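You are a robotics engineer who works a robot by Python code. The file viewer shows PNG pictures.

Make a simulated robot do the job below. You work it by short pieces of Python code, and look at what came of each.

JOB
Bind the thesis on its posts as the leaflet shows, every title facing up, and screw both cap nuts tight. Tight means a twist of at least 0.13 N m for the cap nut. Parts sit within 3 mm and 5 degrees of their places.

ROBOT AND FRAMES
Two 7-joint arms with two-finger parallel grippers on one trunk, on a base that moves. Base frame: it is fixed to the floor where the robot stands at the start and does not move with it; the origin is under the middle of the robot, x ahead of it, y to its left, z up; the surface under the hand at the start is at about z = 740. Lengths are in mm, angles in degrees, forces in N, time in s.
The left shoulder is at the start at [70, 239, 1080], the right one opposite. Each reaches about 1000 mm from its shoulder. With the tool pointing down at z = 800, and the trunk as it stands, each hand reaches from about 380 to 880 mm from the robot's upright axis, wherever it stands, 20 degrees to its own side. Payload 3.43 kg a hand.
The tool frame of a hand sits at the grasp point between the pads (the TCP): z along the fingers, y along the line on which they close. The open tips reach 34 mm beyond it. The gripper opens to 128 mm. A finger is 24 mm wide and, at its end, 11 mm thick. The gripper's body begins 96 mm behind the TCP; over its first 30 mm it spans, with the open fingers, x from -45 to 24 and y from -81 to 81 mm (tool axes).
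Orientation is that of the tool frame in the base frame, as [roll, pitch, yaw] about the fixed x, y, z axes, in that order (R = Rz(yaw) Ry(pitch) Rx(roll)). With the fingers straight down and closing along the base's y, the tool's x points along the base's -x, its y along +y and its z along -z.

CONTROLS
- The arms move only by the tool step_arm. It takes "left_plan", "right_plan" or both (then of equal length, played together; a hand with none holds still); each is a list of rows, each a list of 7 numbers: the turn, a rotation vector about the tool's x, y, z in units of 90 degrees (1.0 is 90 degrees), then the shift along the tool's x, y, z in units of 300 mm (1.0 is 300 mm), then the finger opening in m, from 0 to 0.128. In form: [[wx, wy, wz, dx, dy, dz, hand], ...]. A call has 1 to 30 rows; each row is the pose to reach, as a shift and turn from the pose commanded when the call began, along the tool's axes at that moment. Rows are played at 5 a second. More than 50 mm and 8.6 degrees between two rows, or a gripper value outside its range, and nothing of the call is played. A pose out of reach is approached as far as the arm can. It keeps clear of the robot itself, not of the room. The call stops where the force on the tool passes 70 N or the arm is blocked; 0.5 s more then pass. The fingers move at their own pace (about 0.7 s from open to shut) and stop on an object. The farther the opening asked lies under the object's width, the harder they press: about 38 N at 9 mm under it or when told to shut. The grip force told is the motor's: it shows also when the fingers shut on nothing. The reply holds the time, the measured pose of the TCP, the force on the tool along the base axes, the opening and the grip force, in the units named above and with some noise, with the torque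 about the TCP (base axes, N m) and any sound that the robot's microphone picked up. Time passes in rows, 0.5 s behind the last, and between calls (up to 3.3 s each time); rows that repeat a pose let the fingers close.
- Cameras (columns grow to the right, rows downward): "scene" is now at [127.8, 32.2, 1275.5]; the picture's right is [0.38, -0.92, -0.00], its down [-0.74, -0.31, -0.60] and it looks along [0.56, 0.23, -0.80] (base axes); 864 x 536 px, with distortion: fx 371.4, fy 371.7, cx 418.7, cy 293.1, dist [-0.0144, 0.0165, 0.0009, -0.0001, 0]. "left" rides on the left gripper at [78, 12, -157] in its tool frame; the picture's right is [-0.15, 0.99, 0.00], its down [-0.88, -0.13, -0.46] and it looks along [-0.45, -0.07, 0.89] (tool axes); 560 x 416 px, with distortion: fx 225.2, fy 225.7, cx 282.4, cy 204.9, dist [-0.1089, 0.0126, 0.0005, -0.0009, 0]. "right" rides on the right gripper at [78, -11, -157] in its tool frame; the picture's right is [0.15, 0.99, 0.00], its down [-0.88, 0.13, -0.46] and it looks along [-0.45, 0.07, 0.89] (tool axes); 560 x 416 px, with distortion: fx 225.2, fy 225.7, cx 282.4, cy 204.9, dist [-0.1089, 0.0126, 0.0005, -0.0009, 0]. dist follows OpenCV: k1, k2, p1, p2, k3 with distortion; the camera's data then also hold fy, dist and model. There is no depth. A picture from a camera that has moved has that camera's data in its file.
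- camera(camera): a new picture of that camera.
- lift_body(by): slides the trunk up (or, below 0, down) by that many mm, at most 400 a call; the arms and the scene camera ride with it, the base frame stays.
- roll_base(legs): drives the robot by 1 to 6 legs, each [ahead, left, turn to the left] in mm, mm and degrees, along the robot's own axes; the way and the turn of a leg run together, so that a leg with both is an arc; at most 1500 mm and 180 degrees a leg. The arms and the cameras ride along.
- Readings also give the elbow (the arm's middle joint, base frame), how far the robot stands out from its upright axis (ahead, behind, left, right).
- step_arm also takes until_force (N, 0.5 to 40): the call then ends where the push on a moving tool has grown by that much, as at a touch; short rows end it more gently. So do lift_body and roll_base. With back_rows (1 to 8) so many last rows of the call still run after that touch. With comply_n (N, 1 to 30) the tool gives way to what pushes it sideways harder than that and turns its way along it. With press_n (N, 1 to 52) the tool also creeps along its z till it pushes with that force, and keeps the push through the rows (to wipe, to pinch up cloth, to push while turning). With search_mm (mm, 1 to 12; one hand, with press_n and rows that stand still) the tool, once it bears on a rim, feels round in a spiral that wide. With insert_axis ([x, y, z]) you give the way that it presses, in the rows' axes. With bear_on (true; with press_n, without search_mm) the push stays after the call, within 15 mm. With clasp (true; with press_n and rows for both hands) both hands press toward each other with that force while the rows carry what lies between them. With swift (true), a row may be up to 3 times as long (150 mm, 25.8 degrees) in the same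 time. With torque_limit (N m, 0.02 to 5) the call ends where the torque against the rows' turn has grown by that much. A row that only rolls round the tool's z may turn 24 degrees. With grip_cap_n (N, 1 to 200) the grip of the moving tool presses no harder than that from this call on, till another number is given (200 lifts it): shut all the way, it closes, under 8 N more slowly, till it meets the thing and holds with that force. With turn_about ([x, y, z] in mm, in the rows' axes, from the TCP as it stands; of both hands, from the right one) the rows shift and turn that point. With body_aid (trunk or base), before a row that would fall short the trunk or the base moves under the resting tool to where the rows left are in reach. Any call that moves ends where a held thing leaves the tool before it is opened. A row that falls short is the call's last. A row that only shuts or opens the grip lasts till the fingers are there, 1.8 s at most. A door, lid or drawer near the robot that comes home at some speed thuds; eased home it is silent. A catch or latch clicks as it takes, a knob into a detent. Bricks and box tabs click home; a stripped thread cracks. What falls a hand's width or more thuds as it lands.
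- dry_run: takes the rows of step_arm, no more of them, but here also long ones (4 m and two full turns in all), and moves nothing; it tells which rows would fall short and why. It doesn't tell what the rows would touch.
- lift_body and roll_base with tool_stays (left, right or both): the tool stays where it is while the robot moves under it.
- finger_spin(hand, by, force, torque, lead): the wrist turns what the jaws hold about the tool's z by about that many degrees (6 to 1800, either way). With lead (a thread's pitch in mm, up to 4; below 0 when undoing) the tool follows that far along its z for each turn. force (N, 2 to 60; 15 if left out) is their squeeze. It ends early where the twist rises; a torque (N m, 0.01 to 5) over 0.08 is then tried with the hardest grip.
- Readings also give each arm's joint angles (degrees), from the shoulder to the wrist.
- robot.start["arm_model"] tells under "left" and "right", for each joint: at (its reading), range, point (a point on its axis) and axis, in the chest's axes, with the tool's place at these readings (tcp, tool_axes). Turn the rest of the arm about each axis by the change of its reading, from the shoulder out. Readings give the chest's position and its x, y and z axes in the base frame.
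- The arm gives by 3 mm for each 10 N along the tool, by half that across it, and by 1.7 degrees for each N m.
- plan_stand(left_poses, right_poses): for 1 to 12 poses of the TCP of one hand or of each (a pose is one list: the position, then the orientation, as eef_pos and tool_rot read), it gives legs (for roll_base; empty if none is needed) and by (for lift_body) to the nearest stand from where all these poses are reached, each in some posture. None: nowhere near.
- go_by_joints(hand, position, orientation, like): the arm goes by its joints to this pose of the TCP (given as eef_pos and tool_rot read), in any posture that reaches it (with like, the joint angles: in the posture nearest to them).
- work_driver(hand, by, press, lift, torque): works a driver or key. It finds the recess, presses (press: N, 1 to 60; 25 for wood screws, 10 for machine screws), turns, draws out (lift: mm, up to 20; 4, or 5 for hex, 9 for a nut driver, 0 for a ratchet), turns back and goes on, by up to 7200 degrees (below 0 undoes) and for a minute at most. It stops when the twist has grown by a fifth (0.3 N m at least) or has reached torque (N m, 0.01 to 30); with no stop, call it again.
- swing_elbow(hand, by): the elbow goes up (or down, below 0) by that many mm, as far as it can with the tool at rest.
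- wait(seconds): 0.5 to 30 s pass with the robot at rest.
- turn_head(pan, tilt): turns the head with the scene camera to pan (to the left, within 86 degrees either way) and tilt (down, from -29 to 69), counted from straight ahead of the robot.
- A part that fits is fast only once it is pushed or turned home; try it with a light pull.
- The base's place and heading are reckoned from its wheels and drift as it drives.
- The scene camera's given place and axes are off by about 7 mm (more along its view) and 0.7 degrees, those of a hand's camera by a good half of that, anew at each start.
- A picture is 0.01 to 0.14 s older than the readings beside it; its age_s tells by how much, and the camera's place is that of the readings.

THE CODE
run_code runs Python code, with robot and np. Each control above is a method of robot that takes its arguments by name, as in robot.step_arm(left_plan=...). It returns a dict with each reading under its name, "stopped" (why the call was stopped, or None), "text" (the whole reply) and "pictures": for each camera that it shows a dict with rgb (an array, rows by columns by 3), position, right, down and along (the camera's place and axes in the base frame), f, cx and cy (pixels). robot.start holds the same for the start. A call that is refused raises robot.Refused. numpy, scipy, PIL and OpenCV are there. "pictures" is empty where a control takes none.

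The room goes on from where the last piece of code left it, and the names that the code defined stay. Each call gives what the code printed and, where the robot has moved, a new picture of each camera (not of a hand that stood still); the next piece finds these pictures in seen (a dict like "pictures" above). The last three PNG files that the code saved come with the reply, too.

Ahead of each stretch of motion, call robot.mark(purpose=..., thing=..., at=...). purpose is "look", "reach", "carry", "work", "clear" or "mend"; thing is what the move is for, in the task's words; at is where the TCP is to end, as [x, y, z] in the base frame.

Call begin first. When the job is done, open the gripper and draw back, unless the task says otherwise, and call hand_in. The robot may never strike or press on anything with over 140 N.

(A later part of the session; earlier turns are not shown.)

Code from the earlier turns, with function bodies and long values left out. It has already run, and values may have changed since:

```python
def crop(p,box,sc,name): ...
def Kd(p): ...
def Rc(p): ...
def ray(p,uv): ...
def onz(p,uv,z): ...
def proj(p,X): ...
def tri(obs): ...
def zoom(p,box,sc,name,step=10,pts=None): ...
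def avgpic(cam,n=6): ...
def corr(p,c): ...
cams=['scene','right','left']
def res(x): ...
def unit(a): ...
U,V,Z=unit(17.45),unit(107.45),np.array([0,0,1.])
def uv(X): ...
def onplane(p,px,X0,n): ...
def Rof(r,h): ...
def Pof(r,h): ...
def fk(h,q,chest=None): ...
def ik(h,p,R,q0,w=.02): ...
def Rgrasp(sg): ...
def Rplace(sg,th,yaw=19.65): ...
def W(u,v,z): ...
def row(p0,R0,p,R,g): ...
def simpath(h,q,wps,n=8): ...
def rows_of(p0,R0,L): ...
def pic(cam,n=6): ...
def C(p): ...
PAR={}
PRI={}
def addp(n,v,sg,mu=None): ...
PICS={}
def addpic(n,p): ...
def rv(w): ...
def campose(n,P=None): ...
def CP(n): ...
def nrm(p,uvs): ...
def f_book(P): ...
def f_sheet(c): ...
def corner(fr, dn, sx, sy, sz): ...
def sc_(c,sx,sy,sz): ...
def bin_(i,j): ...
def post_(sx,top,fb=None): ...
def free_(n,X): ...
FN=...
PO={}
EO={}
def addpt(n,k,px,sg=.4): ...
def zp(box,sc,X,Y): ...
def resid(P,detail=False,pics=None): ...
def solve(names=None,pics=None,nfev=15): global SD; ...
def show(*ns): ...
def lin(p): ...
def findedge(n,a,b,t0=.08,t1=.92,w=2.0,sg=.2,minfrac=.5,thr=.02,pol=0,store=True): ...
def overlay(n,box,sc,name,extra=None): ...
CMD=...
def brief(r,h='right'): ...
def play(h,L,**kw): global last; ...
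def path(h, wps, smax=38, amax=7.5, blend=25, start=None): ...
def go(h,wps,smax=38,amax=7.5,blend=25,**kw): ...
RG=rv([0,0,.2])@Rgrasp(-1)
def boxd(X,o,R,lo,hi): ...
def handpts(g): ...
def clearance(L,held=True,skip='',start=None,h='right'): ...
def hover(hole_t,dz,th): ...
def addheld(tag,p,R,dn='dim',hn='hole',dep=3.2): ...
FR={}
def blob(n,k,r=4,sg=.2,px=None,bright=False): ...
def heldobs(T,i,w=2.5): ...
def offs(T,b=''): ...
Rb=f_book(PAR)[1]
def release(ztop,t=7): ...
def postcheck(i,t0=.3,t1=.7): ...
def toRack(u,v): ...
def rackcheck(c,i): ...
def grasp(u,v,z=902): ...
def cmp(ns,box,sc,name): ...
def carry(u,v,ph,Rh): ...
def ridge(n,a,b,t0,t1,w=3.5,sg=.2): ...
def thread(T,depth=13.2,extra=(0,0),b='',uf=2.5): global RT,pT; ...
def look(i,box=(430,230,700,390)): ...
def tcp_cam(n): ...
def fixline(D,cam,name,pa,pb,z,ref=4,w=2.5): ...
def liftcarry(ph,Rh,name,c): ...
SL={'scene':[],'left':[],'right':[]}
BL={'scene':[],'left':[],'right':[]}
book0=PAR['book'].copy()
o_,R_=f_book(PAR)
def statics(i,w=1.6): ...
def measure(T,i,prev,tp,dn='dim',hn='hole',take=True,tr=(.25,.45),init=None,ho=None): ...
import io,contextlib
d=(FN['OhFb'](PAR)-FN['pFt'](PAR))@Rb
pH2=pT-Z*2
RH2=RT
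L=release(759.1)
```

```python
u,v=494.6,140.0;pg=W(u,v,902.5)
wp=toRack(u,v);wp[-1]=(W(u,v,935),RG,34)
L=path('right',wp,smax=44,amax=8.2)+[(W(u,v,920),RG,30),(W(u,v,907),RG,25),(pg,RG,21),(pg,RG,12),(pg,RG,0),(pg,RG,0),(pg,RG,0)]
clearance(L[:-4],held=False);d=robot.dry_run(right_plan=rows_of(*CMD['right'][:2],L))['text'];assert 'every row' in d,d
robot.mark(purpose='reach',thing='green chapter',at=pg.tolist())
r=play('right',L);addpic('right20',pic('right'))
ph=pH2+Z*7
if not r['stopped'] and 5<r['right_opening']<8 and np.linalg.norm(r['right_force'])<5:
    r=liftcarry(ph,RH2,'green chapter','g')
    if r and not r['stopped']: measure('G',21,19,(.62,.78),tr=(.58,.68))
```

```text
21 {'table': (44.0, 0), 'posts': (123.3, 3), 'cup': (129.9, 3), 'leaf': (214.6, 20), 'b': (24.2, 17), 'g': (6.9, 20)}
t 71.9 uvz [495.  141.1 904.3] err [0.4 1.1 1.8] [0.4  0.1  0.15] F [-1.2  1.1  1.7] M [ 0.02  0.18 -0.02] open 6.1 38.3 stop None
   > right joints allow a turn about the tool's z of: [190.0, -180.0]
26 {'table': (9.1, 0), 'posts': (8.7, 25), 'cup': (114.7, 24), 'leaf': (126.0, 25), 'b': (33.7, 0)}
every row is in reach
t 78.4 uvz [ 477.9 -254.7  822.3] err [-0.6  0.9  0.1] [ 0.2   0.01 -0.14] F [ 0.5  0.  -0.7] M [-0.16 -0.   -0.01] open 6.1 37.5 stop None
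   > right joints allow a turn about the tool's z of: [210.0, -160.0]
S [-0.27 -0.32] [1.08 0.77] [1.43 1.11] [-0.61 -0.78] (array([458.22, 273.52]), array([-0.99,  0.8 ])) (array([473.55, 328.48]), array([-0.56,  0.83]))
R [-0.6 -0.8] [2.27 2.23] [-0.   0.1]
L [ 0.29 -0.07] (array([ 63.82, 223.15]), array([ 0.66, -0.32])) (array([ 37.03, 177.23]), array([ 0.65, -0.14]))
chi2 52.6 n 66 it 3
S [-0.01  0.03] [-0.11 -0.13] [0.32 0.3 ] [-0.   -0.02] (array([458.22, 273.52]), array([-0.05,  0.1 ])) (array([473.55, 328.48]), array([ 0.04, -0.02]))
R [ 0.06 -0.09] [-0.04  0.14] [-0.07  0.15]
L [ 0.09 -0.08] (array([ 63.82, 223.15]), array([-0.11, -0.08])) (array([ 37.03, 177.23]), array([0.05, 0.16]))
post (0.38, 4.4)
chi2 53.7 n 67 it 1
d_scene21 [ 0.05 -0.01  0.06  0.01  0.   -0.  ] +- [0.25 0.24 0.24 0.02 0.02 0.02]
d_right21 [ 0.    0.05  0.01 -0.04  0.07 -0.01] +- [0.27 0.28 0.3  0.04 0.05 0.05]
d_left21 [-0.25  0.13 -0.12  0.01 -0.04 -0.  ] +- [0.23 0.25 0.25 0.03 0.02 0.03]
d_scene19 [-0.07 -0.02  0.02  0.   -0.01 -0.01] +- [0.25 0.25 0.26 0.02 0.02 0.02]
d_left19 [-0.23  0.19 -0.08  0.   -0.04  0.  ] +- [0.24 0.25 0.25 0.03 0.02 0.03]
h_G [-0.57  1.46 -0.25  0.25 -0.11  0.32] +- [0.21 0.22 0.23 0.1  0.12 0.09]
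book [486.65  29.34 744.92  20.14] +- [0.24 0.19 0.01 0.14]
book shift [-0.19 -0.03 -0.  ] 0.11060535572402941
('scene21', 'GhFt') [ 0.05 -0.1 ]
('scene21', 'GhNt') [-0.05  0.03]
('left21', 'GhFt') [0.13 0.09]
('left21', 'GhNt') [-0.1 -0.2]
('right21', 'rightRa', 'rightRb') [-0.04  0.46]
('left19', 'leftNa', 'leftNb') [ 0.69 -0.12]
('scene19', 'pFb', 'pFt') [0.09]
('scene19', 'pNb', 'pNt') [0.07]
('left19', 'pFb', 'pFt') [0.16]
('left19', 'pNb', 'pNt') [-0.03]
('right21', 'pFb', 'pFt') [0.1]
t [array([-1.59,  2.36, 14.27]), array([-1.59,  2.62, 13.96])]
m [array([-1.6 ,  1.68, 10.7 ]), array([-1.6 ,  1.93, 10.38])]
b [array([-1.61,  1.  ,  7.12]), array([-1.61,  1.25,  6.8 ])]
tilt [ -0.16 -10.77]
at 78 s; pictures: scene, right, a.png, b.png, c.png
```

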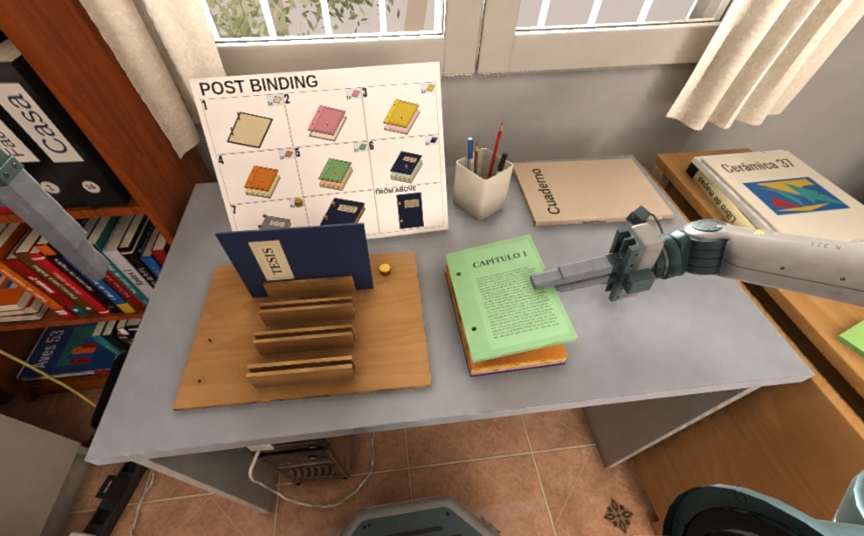

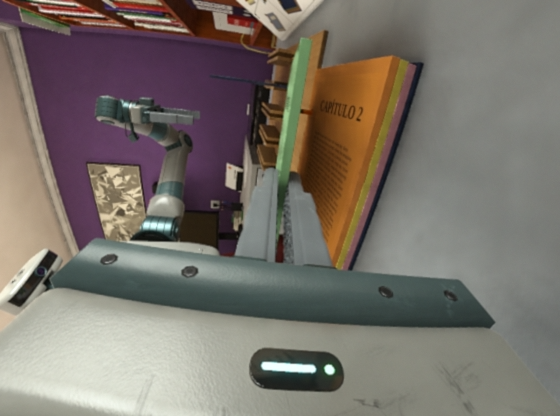

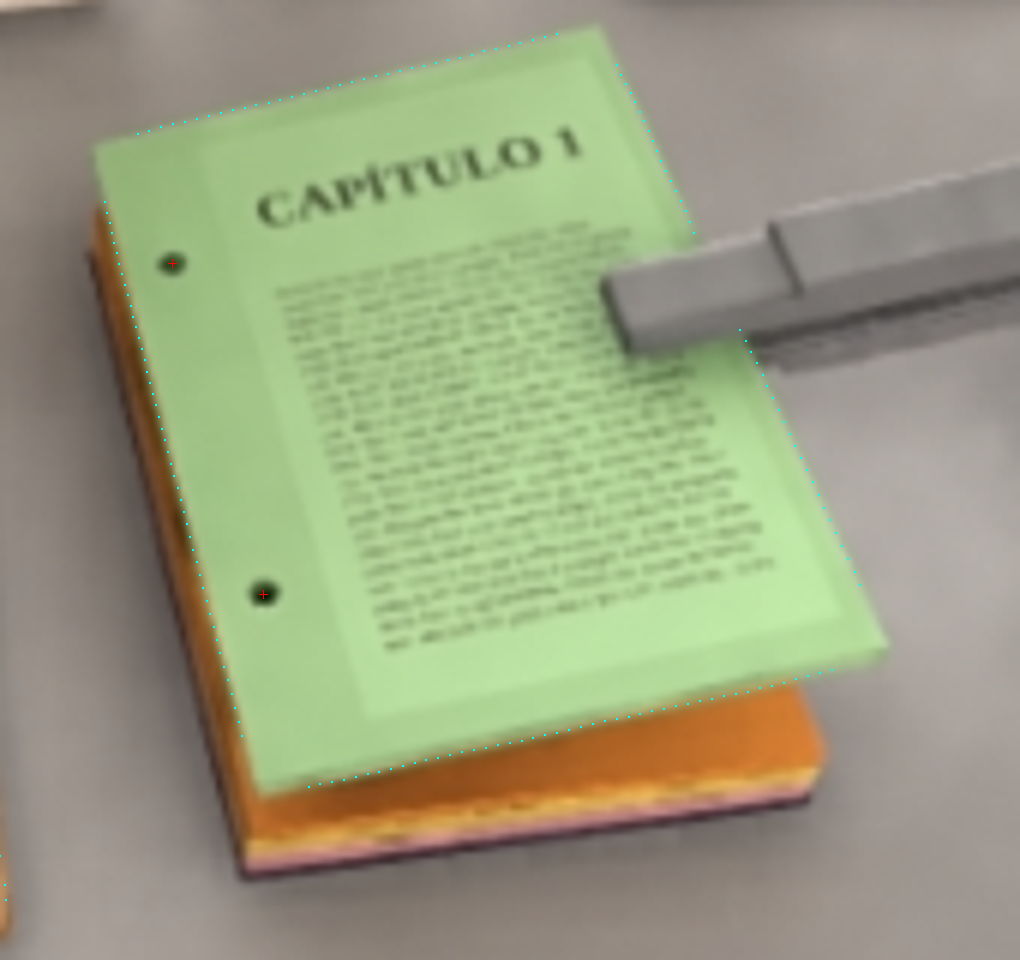

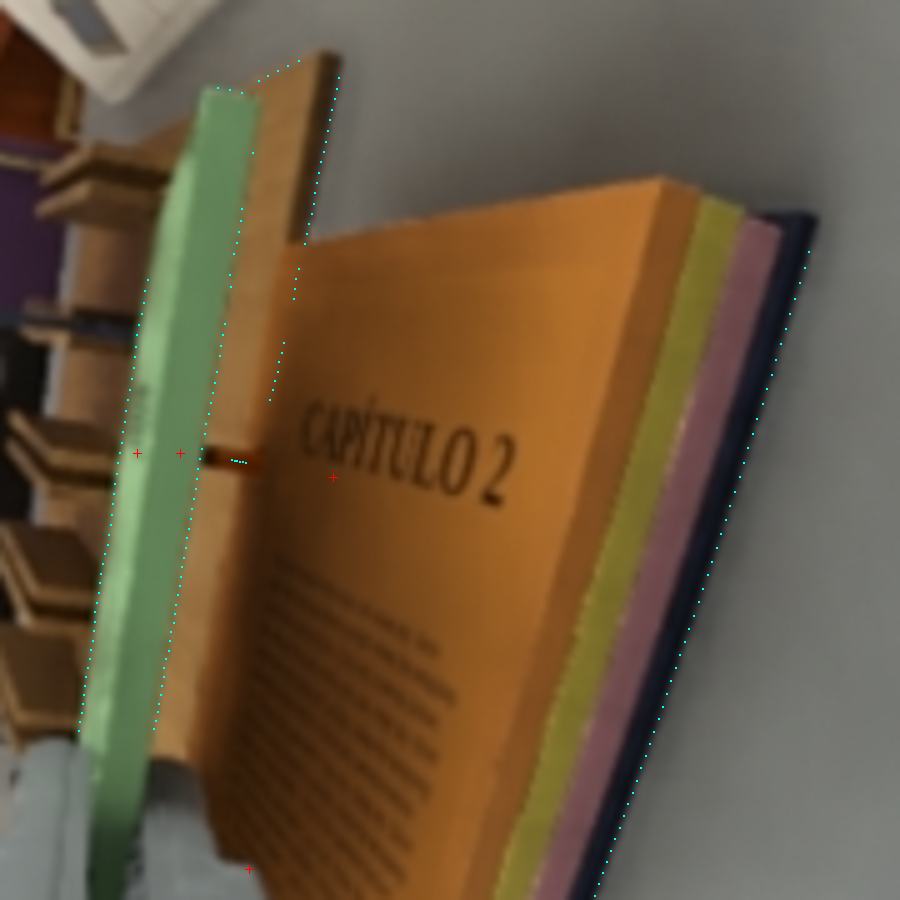

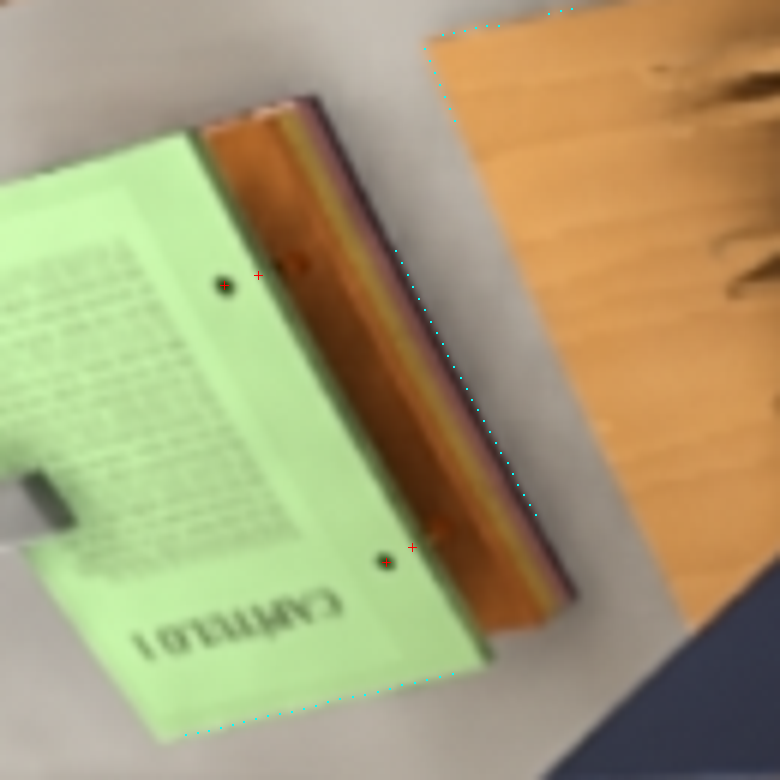

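```python
r=thread('G',depth=14.3);look(22)
```

```text
t 80.9 uvz [ 480.7 -255.6  799.5] err [ 0.8  1.8 -1.4] [ 0.2   0.11 -0.  ] F [ 0.2  0.7 -2.4] M [-0.1   0.06  0.  ] open 6.1 38.1 stop None
   > right joints allow a turn about the tool's z of: [220.0, -160.0]
at 81 s; pictures: scene, right, a.png, b.png, c.png
```

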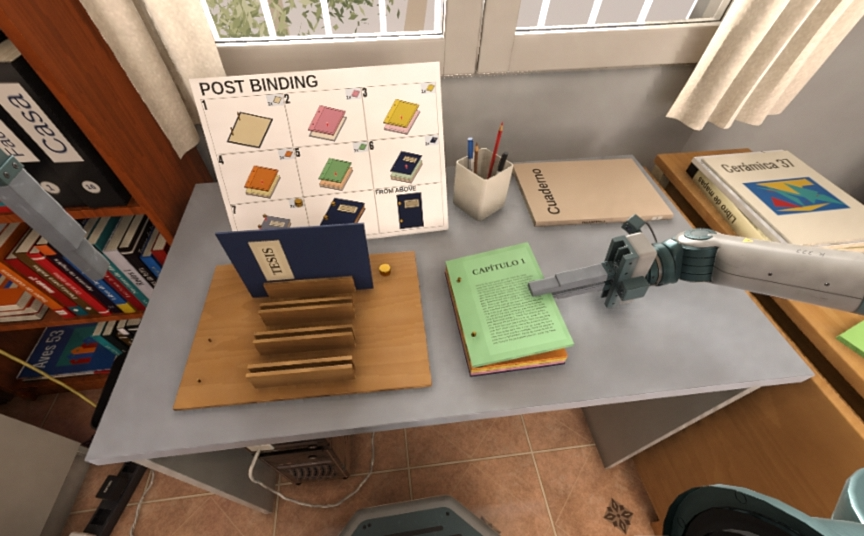

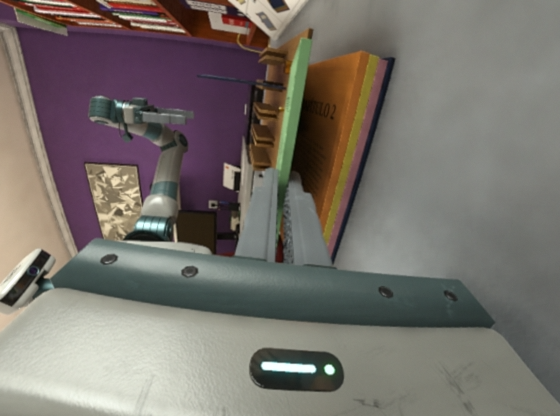

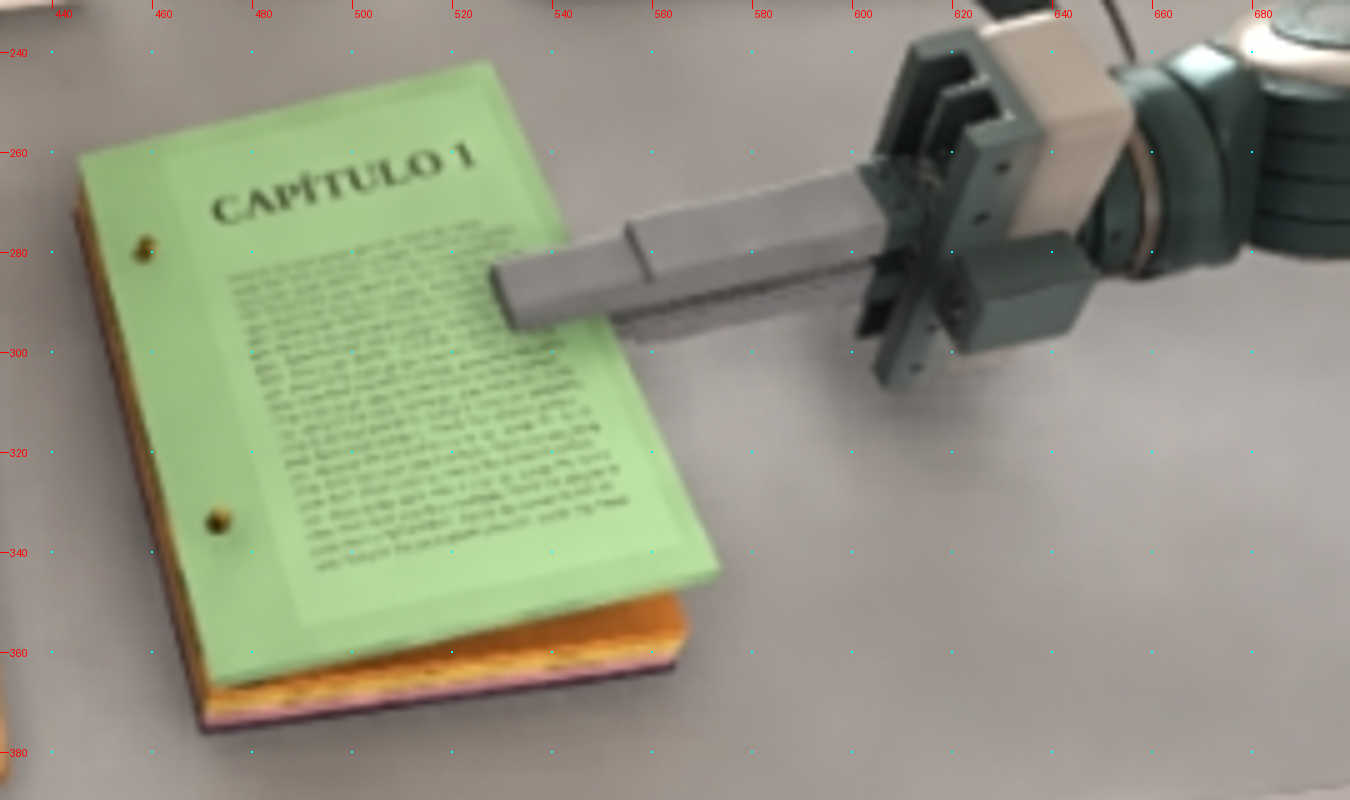

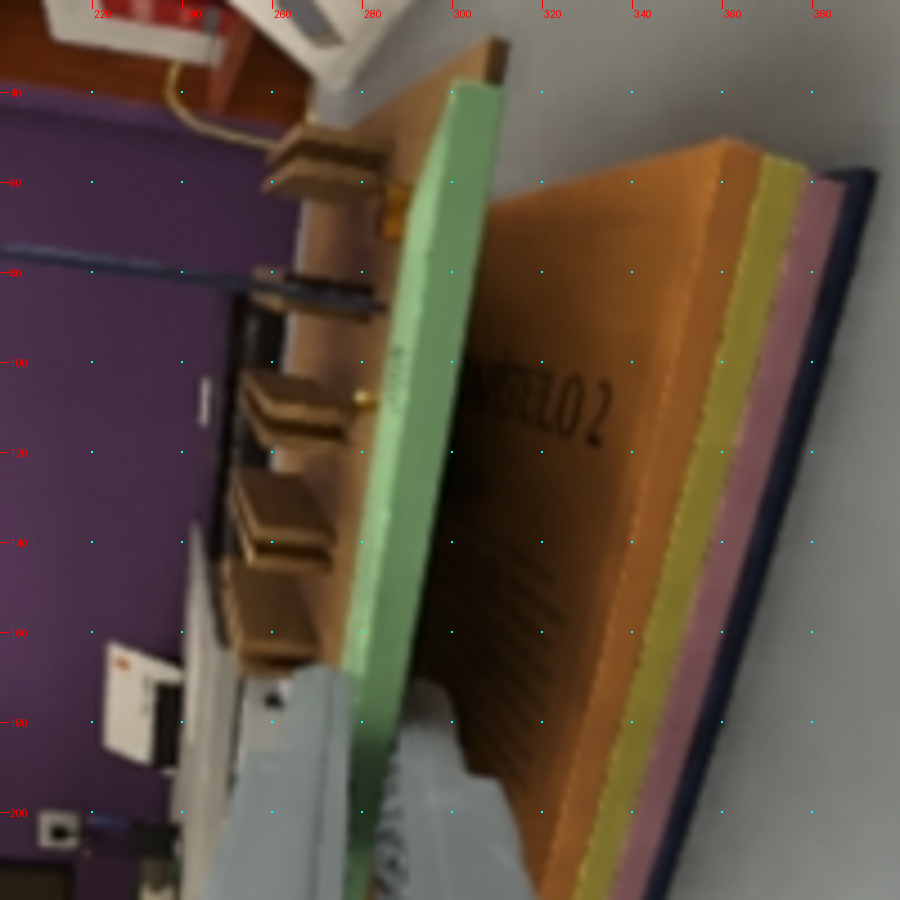

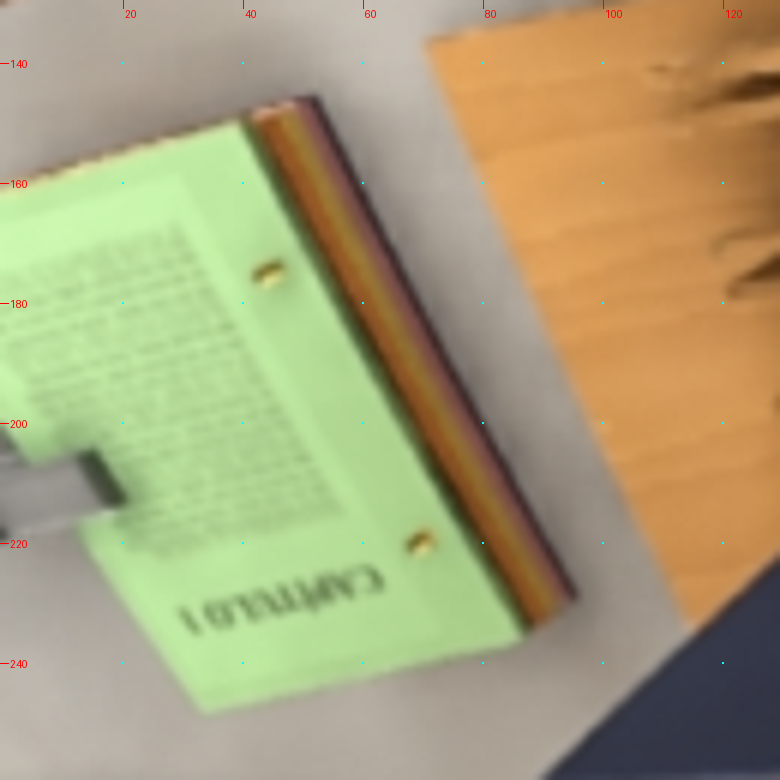

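```python
def release2(ztop,g0=(15,24)):
    p,R,_=CMD['right'];ax=R[:,0];B=np.cross(Z,ax);B/=np.linalg.norm(B)
    th0=np.degrees(np.arcsin(-R[2,2]));tip0=p+R@np.array([0,g0[-1]/2,34.]);zf=ztop+14.3
    L=[(p,R,g) for g in g0]
    for db,f,dz,th,g in [(-1,.5,0,th0+3,g0[-1]+5),(-4,.9,0,th0+7,g0[-1]+10),(-12,1,0,22,g0[-1]+10),(-24,1,0,25,g0[-1]+10),(-39,1,0,27,g0[-1]+10),(-54,1,5,30,34),(-62,1,18,35,34)]:
        R1=rv(-ax*(th-th0))@R;tip=tip0+B*db+Z*((zf-tip0[2])*f+dz)
        L.append((tip-R1@np.array([0,g/2,34]),R1,g))
    print([(handpts(g)[63:-4]@R.T+p)[:,2].min().round(1) for p,R,g in L])
    return L
pH3,RH3=pT,RT
L=release2(766.2)
robot.mark(purpose='clear',thing='green chapter',at=L[-1][0].tolist())
r=play('right',L);look(23)
```

```text
[np.float64(776.3), np.float64(771.9), np.float64(770.9), np.float64(770.3), np.float64(770.3), np.float64(770.5), np.float64(770.7), np.float64(776.0), np.float64(789.5)]
t 83.4 uvz [ 482.8 -306.3  832.2] err [0.8 0.1 0.3] [-0.1 -0.1 -0.3] F [-0.5  0.5 -0.4] M [-0.02  0.03  0.03] open 33.7 0.1 stop None
   > right joints allow a turn about the tool's z of: [170.0, -180.0]
at 83 s; pictures: scene, right, a.png, b.png, c.png
```

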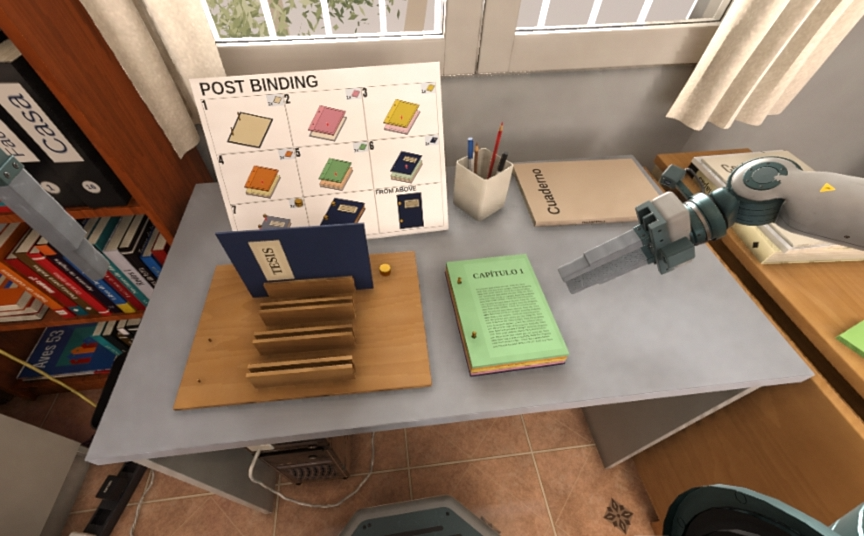

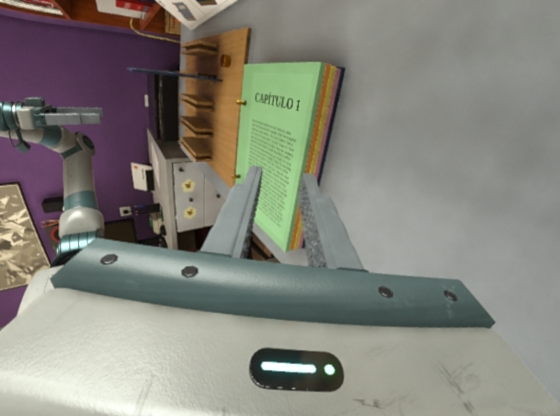

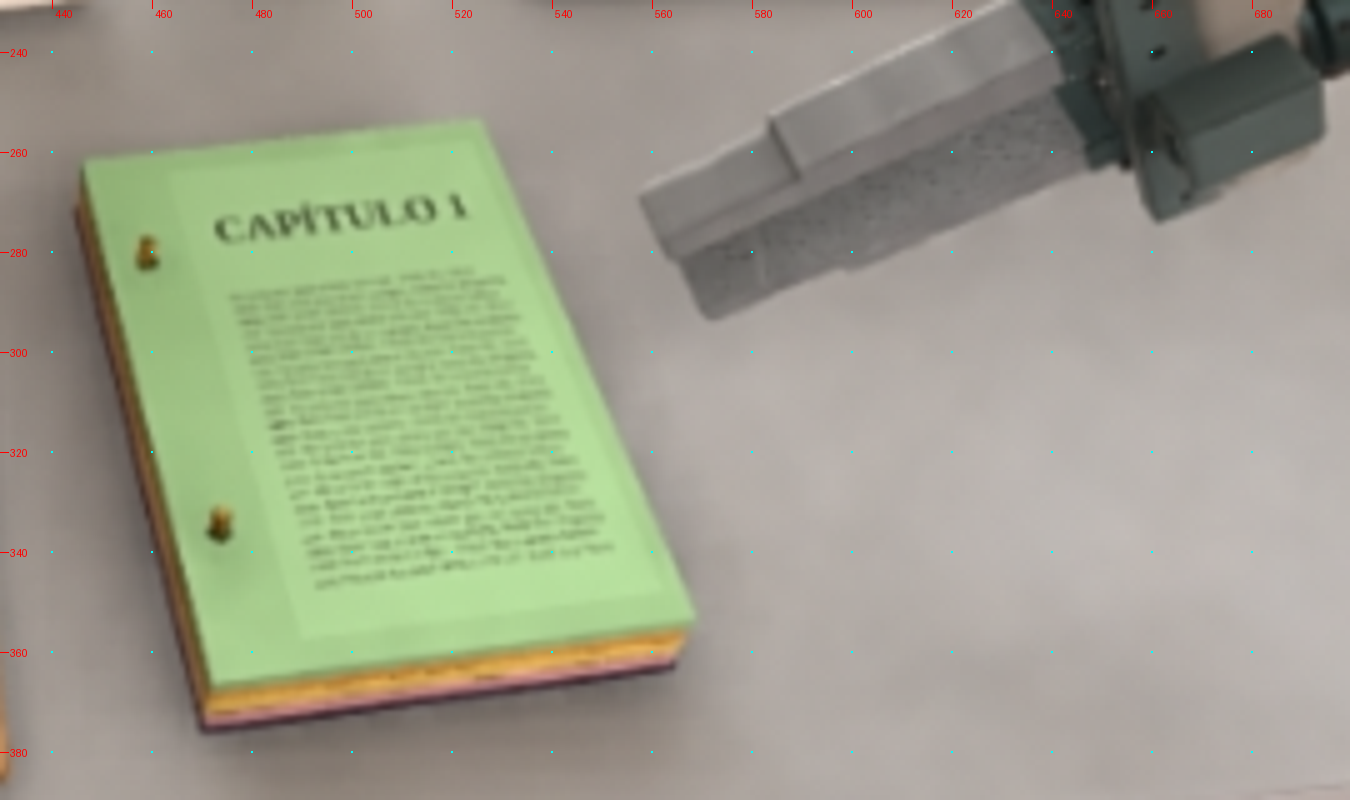

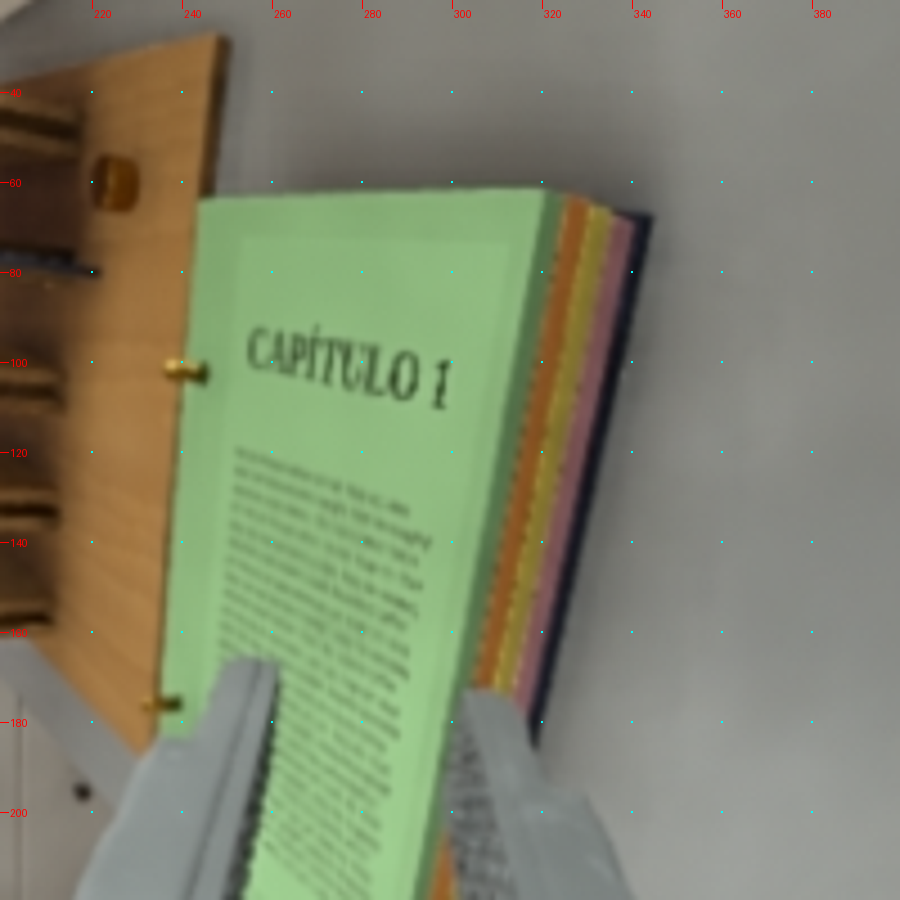

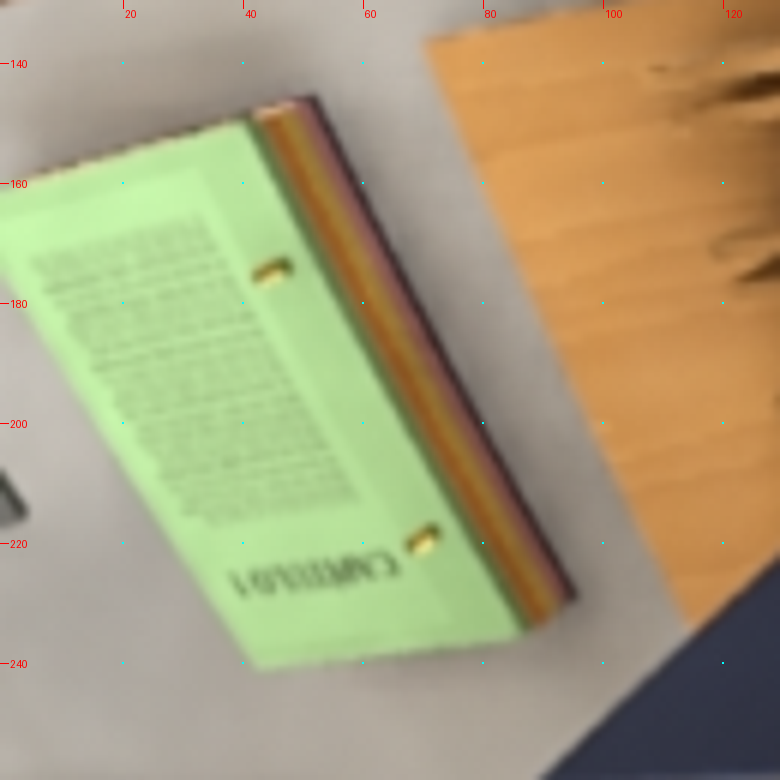

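```python
u,v=549.1,138.6;pg=W(u,v,903)
wp=toRack(u,v);wp[-1]=(W(u,v,937),RG,34);wp=[(p,R,34) for p,R,g in wp]
L=path('right',wp,smax=44,amax=8.2)+[(W(u,v,921),RG,28),(W(u,v,908),RG,22),(pg,RG,17),(pg,RG,12),(pg,RG,0),(pg,RG,0),(pg,RG,0)]
clearance(L[:-4],held=False);d=robot.dry_run(right_plan=rows_of(*CMD['right'][:2],L))['text'];assert 'every row' in d,d
robot.mark(purpose='reach',thing='front cover',at=pg.tolist())
r=play('right',L);addpic('right24',pic('right'))
Rc9=rv(RH3[:,0]*2)@RH3
ph=pH3+RH3@np.array([0,3.5,141])-Rc9@np.array([0,1.5,141])+Z*7
if not r['stopped'] and 1<r['right_opening']<5 and np.linalg.norm(r['right_force'])<5:
    r=liftcarry(ph,Rc9,'front cover','b');look(25,(430,230,600,390))
```

```text
21 {'table': (51.8, 0), 'posts': (124.8, 8), 'cup': (124.3, 3), 'leaf': (167.1, 19), 'b': (3.8, 20)}
t 89.7 uvz [548.8 139.5 904.7] err [-0.3  0.9  1.7] [0.2  0.1  0.35] F [ 0.   0.1 -0.5] M [-0.   -0.01  0.03] open 3.2 38.0 stop None
   > right joints allow a turn about the tool's z of: [200.0, -170.0]
26 {'table': (9.6, 0), 'posts': (6.9, 25), 'cup': (110.7, 20), 'leaf': (123.8, 25)}
every row is in reach
t 96.2 uvz [ 480.4 -256.8  814.9] err [ 0.5  1.2 -0.5] [ 0.2   0.01 -0.  ] F [-0.3 -1.  -0.9] M [-0.07  0.03 -0.04] open 3.2 37.9 stop None
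   > right joints allow a turn about the tool's z of: [220.0, -160.0]
at 96 s; pictures: scene, right, a.png, b.png, c.png
```

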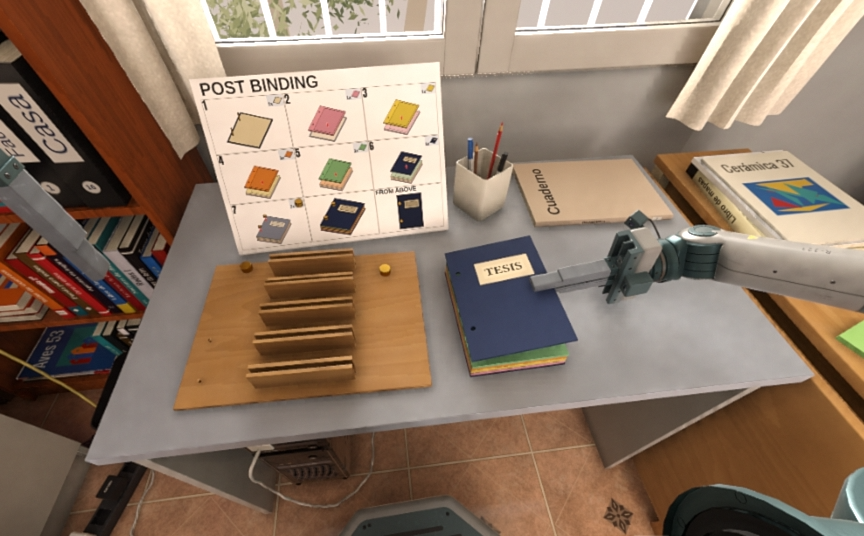

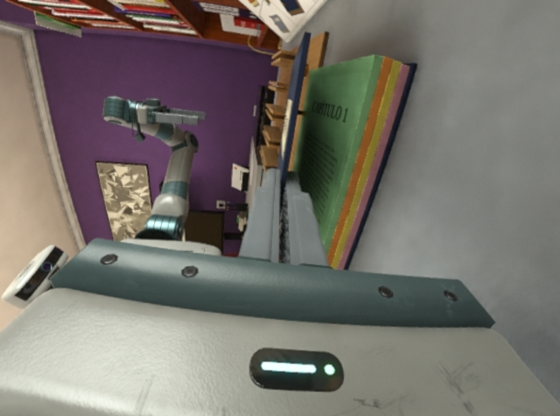

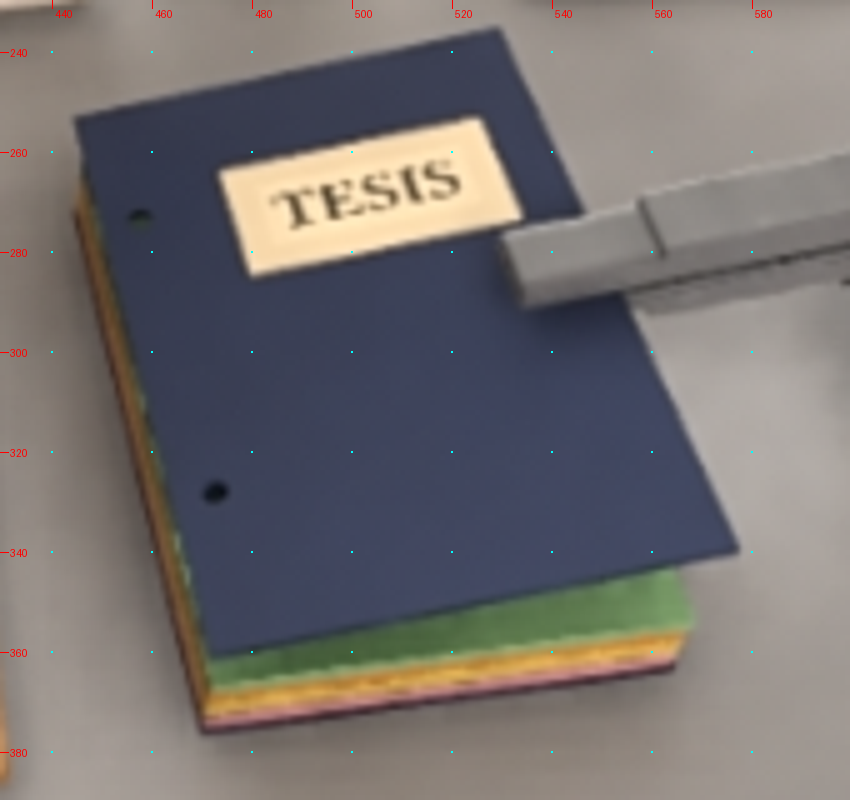

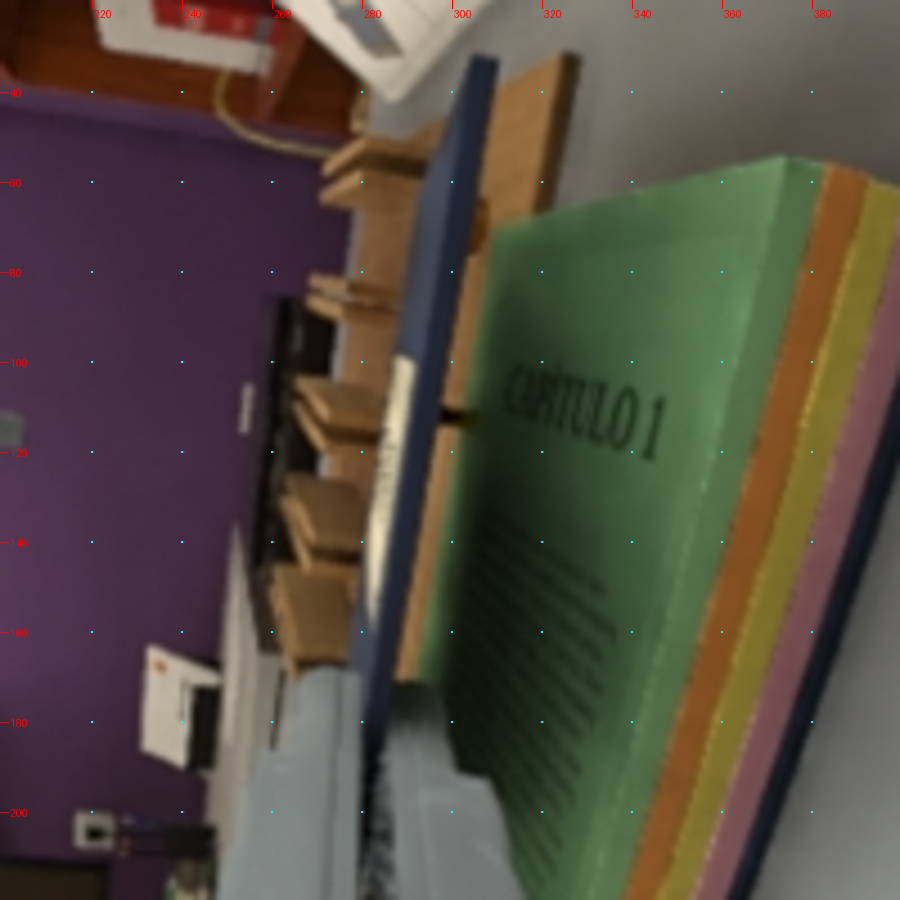

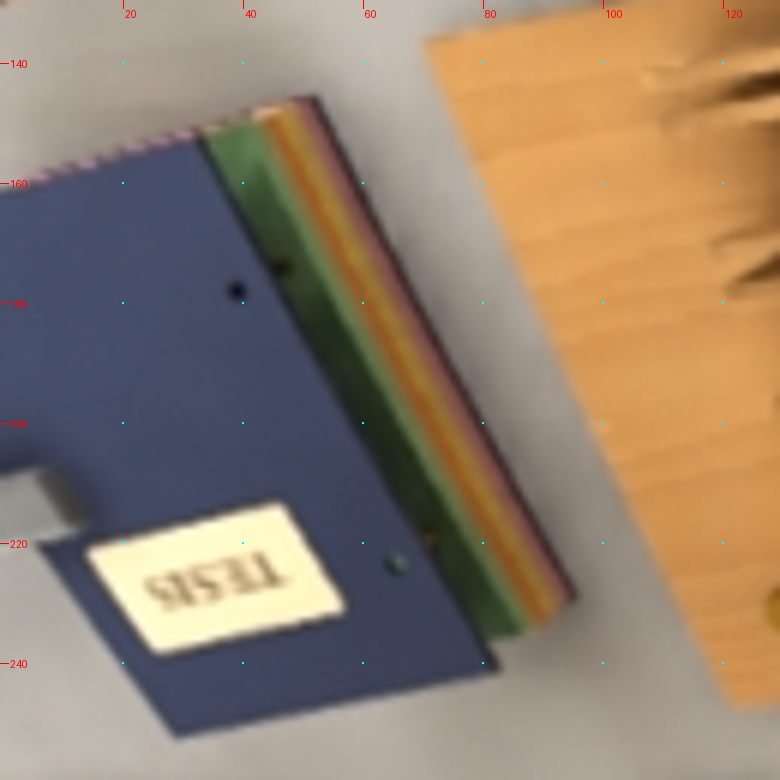

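```python
addp('dimc',[214,154,3],[1,2,.3]);addp('holec',[139.3],1.5)
def ho(T,i,w):
    n='scene%s'%i
    print('S',findedge(n,T+'TFL',T+'BFL',w=w),findedge(n,T+'TFL',T+'TFR',w=w),findedge(n,T+'BBL',T+'BBR',w=w,sg=.5),findedge(n,T+'TBR',T+'BBR',w=w,sg=.3),blob(n,T+'hFt',sg=.5,px=(457.6,273)),blob(n,T+'hNt',px=(472.8,328)))
    n='right%s'%i
    print('R',findedge(n,T+'TBL',T+'TBR',.03,.38,w=w),findedge(n,T+'TFL',T+'TBL',.3,.7,w=w+1,sg=.4),findedge(n,T+'BFL',T+'BFR',.05,.22,w=w,sg=.3))
    n='left%s'%i
    print('L',findedge(n,T+'TFL',T+'BFL',w=w),findedge(n,T+'TFL',T+'TFR',.05,.35,w=w),blob(n,T+'hFt',3,sg=.6,px=(65.5,223.5)),blob(n,T+'hNt',3,px=(39,178)))
    solve(['h_'+T,'dimc','holec'],[c+str(i) for c in cams])
measure('C',25,23,(.8,.9),'dimc','holec',take=False,tr=(.78,.84),ho=ho)
ns=[c+'25' for c in cams];solve(['d_'+n for n in ns]+['h_C','dimc','holec'],ns);show('dimc','holec');offs('C')
```

```text
S [0.4  0.48] [-0.39 -0.73] None [0.38 0.21] (array([457.44, 272.96]), array([-0.16, -0.04])) (array([472.68, 328.  ]), array([-0.12,  0.  ]))
R [-1.77 -1.6 ] [0.1 0.1] [0.36 0.31]
L [0.62 0.57] [-0.3 -0.3] (array([ 65.37, 223.81]), array([-0.13,  0.31])) (array([ 39.06, 178.06]), array([0.06, 0.06]))
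chi2 134.3 n 46 it 3
chi2 45.1 n 66 it 2
S [ 0.07 -0.02] [ 0.12 -0.16] [1.08 0.93] [-0.07 -0.34] (array([457.44, 272.96]), array([-0.16, -0.04])) (array([472.68, 328.  ]), array([-0.12,  0.  ]))
R [-0.1   0.06] [-0.01  0.11] [0.09 0.11]
L [ 0.01 -0.1 ] [-0.03 -0.09] (array([ 65.37, 223.81]), array([-0.13,  0.31])) (array([ 39.06, 178.06]), array([0.06, 0.06]))
chi2 21.2 n 48 it 2
post (0.35, 3.7)
chi2 47.1 n 69 it 1
d_scene25 [ 0.04  0.01  0.04  0.    0.01 -0.01] +- [0.25 0.25 0.25 0.02 0.02 0.02]
d_right25 [-0.35 -0.04 -0.15 -0.04  0.04 -0.05] +- [0.25 0.29 0.3  0.04 0.05 0.05]
d_left25 [-0.3   0.13 -0.07  0.01 -0.04  0.01] +- [0.23 0.25 0.25 0.03 0.02 0.03]
d_scene23 [-0.05  0.03 -0.13  0.01 -0.01 -0.01] +- [0.25 0.25 0.26 0.02 0.02 0.02]
d_left23 [-0.25  0.17 -0.07  0.   -0.04 -0.01] +- [0.24 0.25 0.25 0.03 0.02 0.03]
h_C [ 0.31 -0.97  0.05  0.38 -0.1   0.04] +- [0.22 0.24 0.23 0.09 0.11 0.1 ]
book [486.52  29.39 744.92  20.2 ] +- [0.23 0.2  0.01 0.09]
book shift [-0.29  0.06 -0.  ] 0.17866628781315086
('scene25', 'ChFt') [0.41 0.35]
('scene25', 'ChNt') [-0.09  0.07]
('left25', 'ChFt') [0.08 0.01]
('left25', 'ChNt') [-0.13 -0.14]
('scene23', 'pFb', 'pFt') [0.04]
('scene23', 'pNb', 'pNt') [0.24]
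('left23', 'pFb', 'pFt') [-0.14]
('left23', 'pNb', 'pNt') [0.22]
('right25', 'pFb', 'pFt') [0.15]
t [array([ 1.59,  2.47, 11.17]), array([ 1.59,  2.15, 11.12])]
m [array([1.59, 2.22, 9.48]), array([1.59, 1.89, 9.43])]
b [array([1.59, 1.96, 7.79]), array([1.59, 1.63, 7.74])]
tilt [-0.03 -8.74]
chi2 32.8 n 49 it 1
dimc [213.46 155.49   3.37] +- [0.42 0.59 0.25]
holec [140.23] +- [0.35]
t [array([ 1.59,  2.48, 11.17]), array([ 1.59,  2.16, 11.12])]
m [array([1.59, 2.23, 9.5 ]), array([1.59, 1.9 , 9.46])]
b [array([1.59, 1.97, 7.84]), array([1.59, 1.65, 7.79])]
tilt [-0.02 -8.72]
at 96 s; pictures: a.png, b.png, c.png
```

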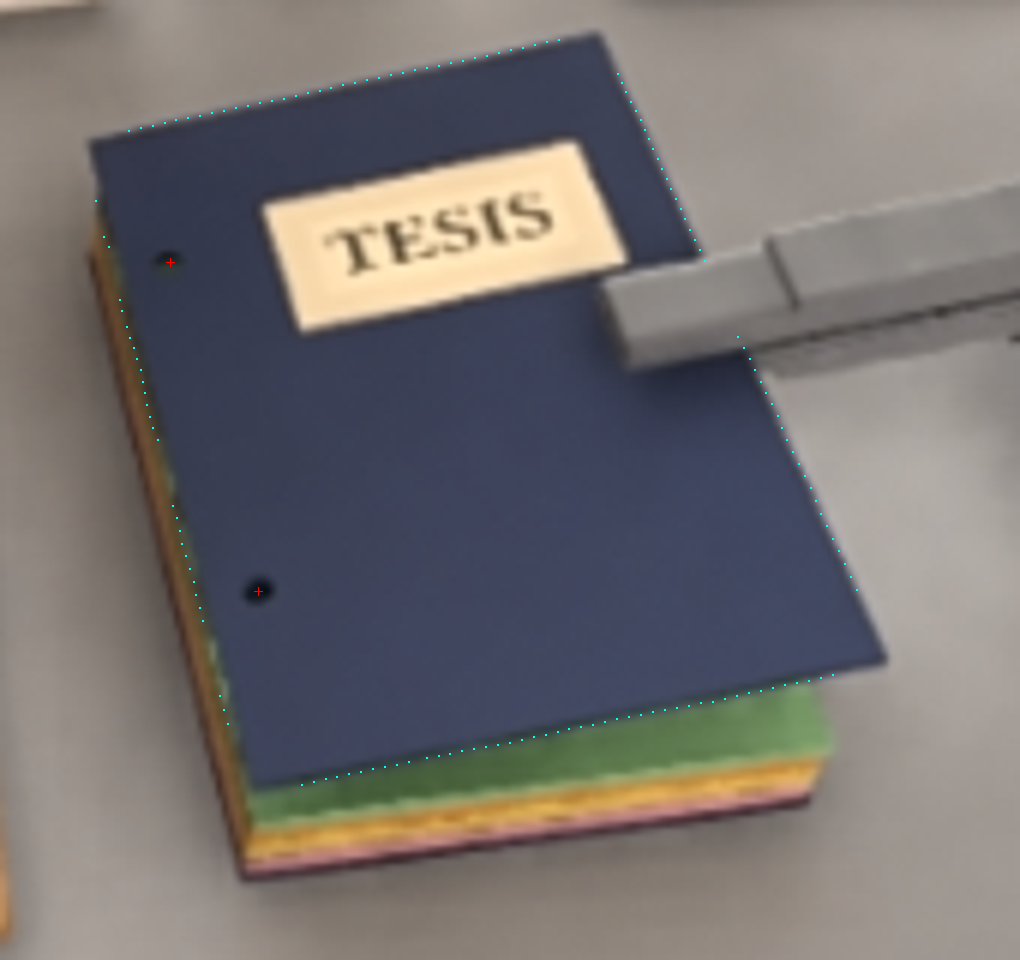

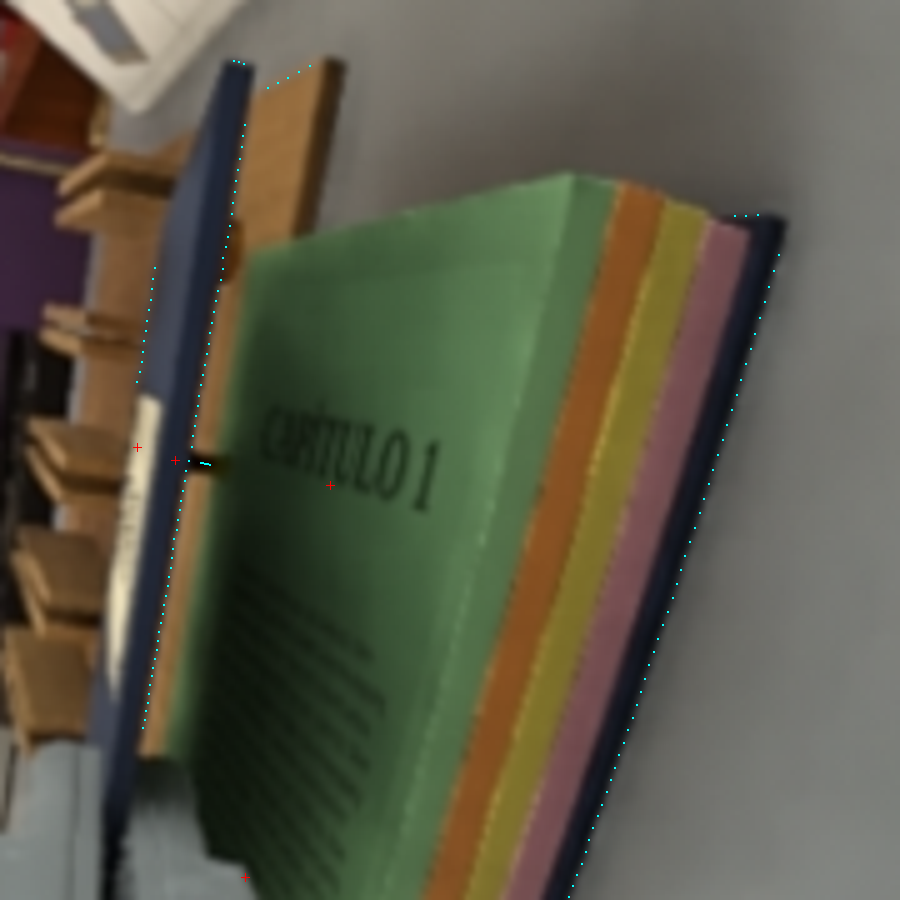

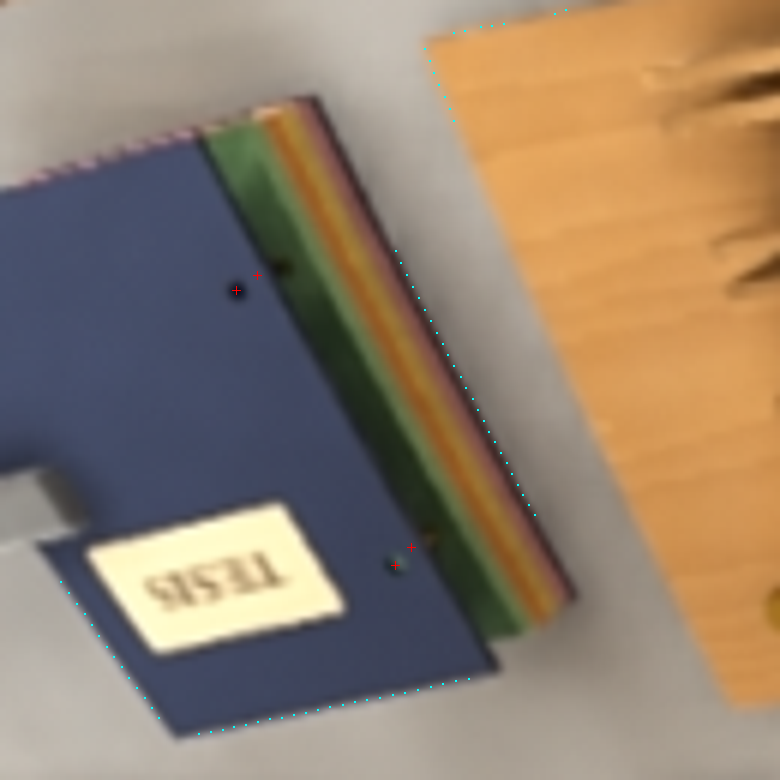

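```python
T='C';p,R,_=CMD['right'];hb=[FN[T+'h'+d+'b'](PAR) for d in 'NF'];pt=[FN['p'+d+'t'](PAR) for d in 'NF']
c=np.mean(hb,0);t=np.mean(pt,0)+Rb@np.array([.1,-.15,0]);ang=lambda q:np.degrees(np.arctan2(*(q[1]-q[0])[[1,0]]))
M=rv([0,0,ang(pt)-ang(hb)])@rv(-R[:,0]*1.0);R1=M@R;p1=t+M@(p-c)
r=play('right',[(p1+Z*d,R1,0) for d in (5.5,3,1.2,-.6,-2.5,-4.6,-6.7,-8.5)],until_force=2.5);look(26)
```

```text
t 98.4 uvz [ 480.2 -259.1  800.4] err [ 1.3  0.5 -1.2] [0.59 0.23 0.23] F [-0.   0.9 -0.1] M [-0.01  0.04 -0.03] open 3.2 38.5 stop None
   > right joints allow a turn about the tool's z of: [220.0, -200.0]
at 98 s; pictures: scene, right, a.png, b.png, c.png
```

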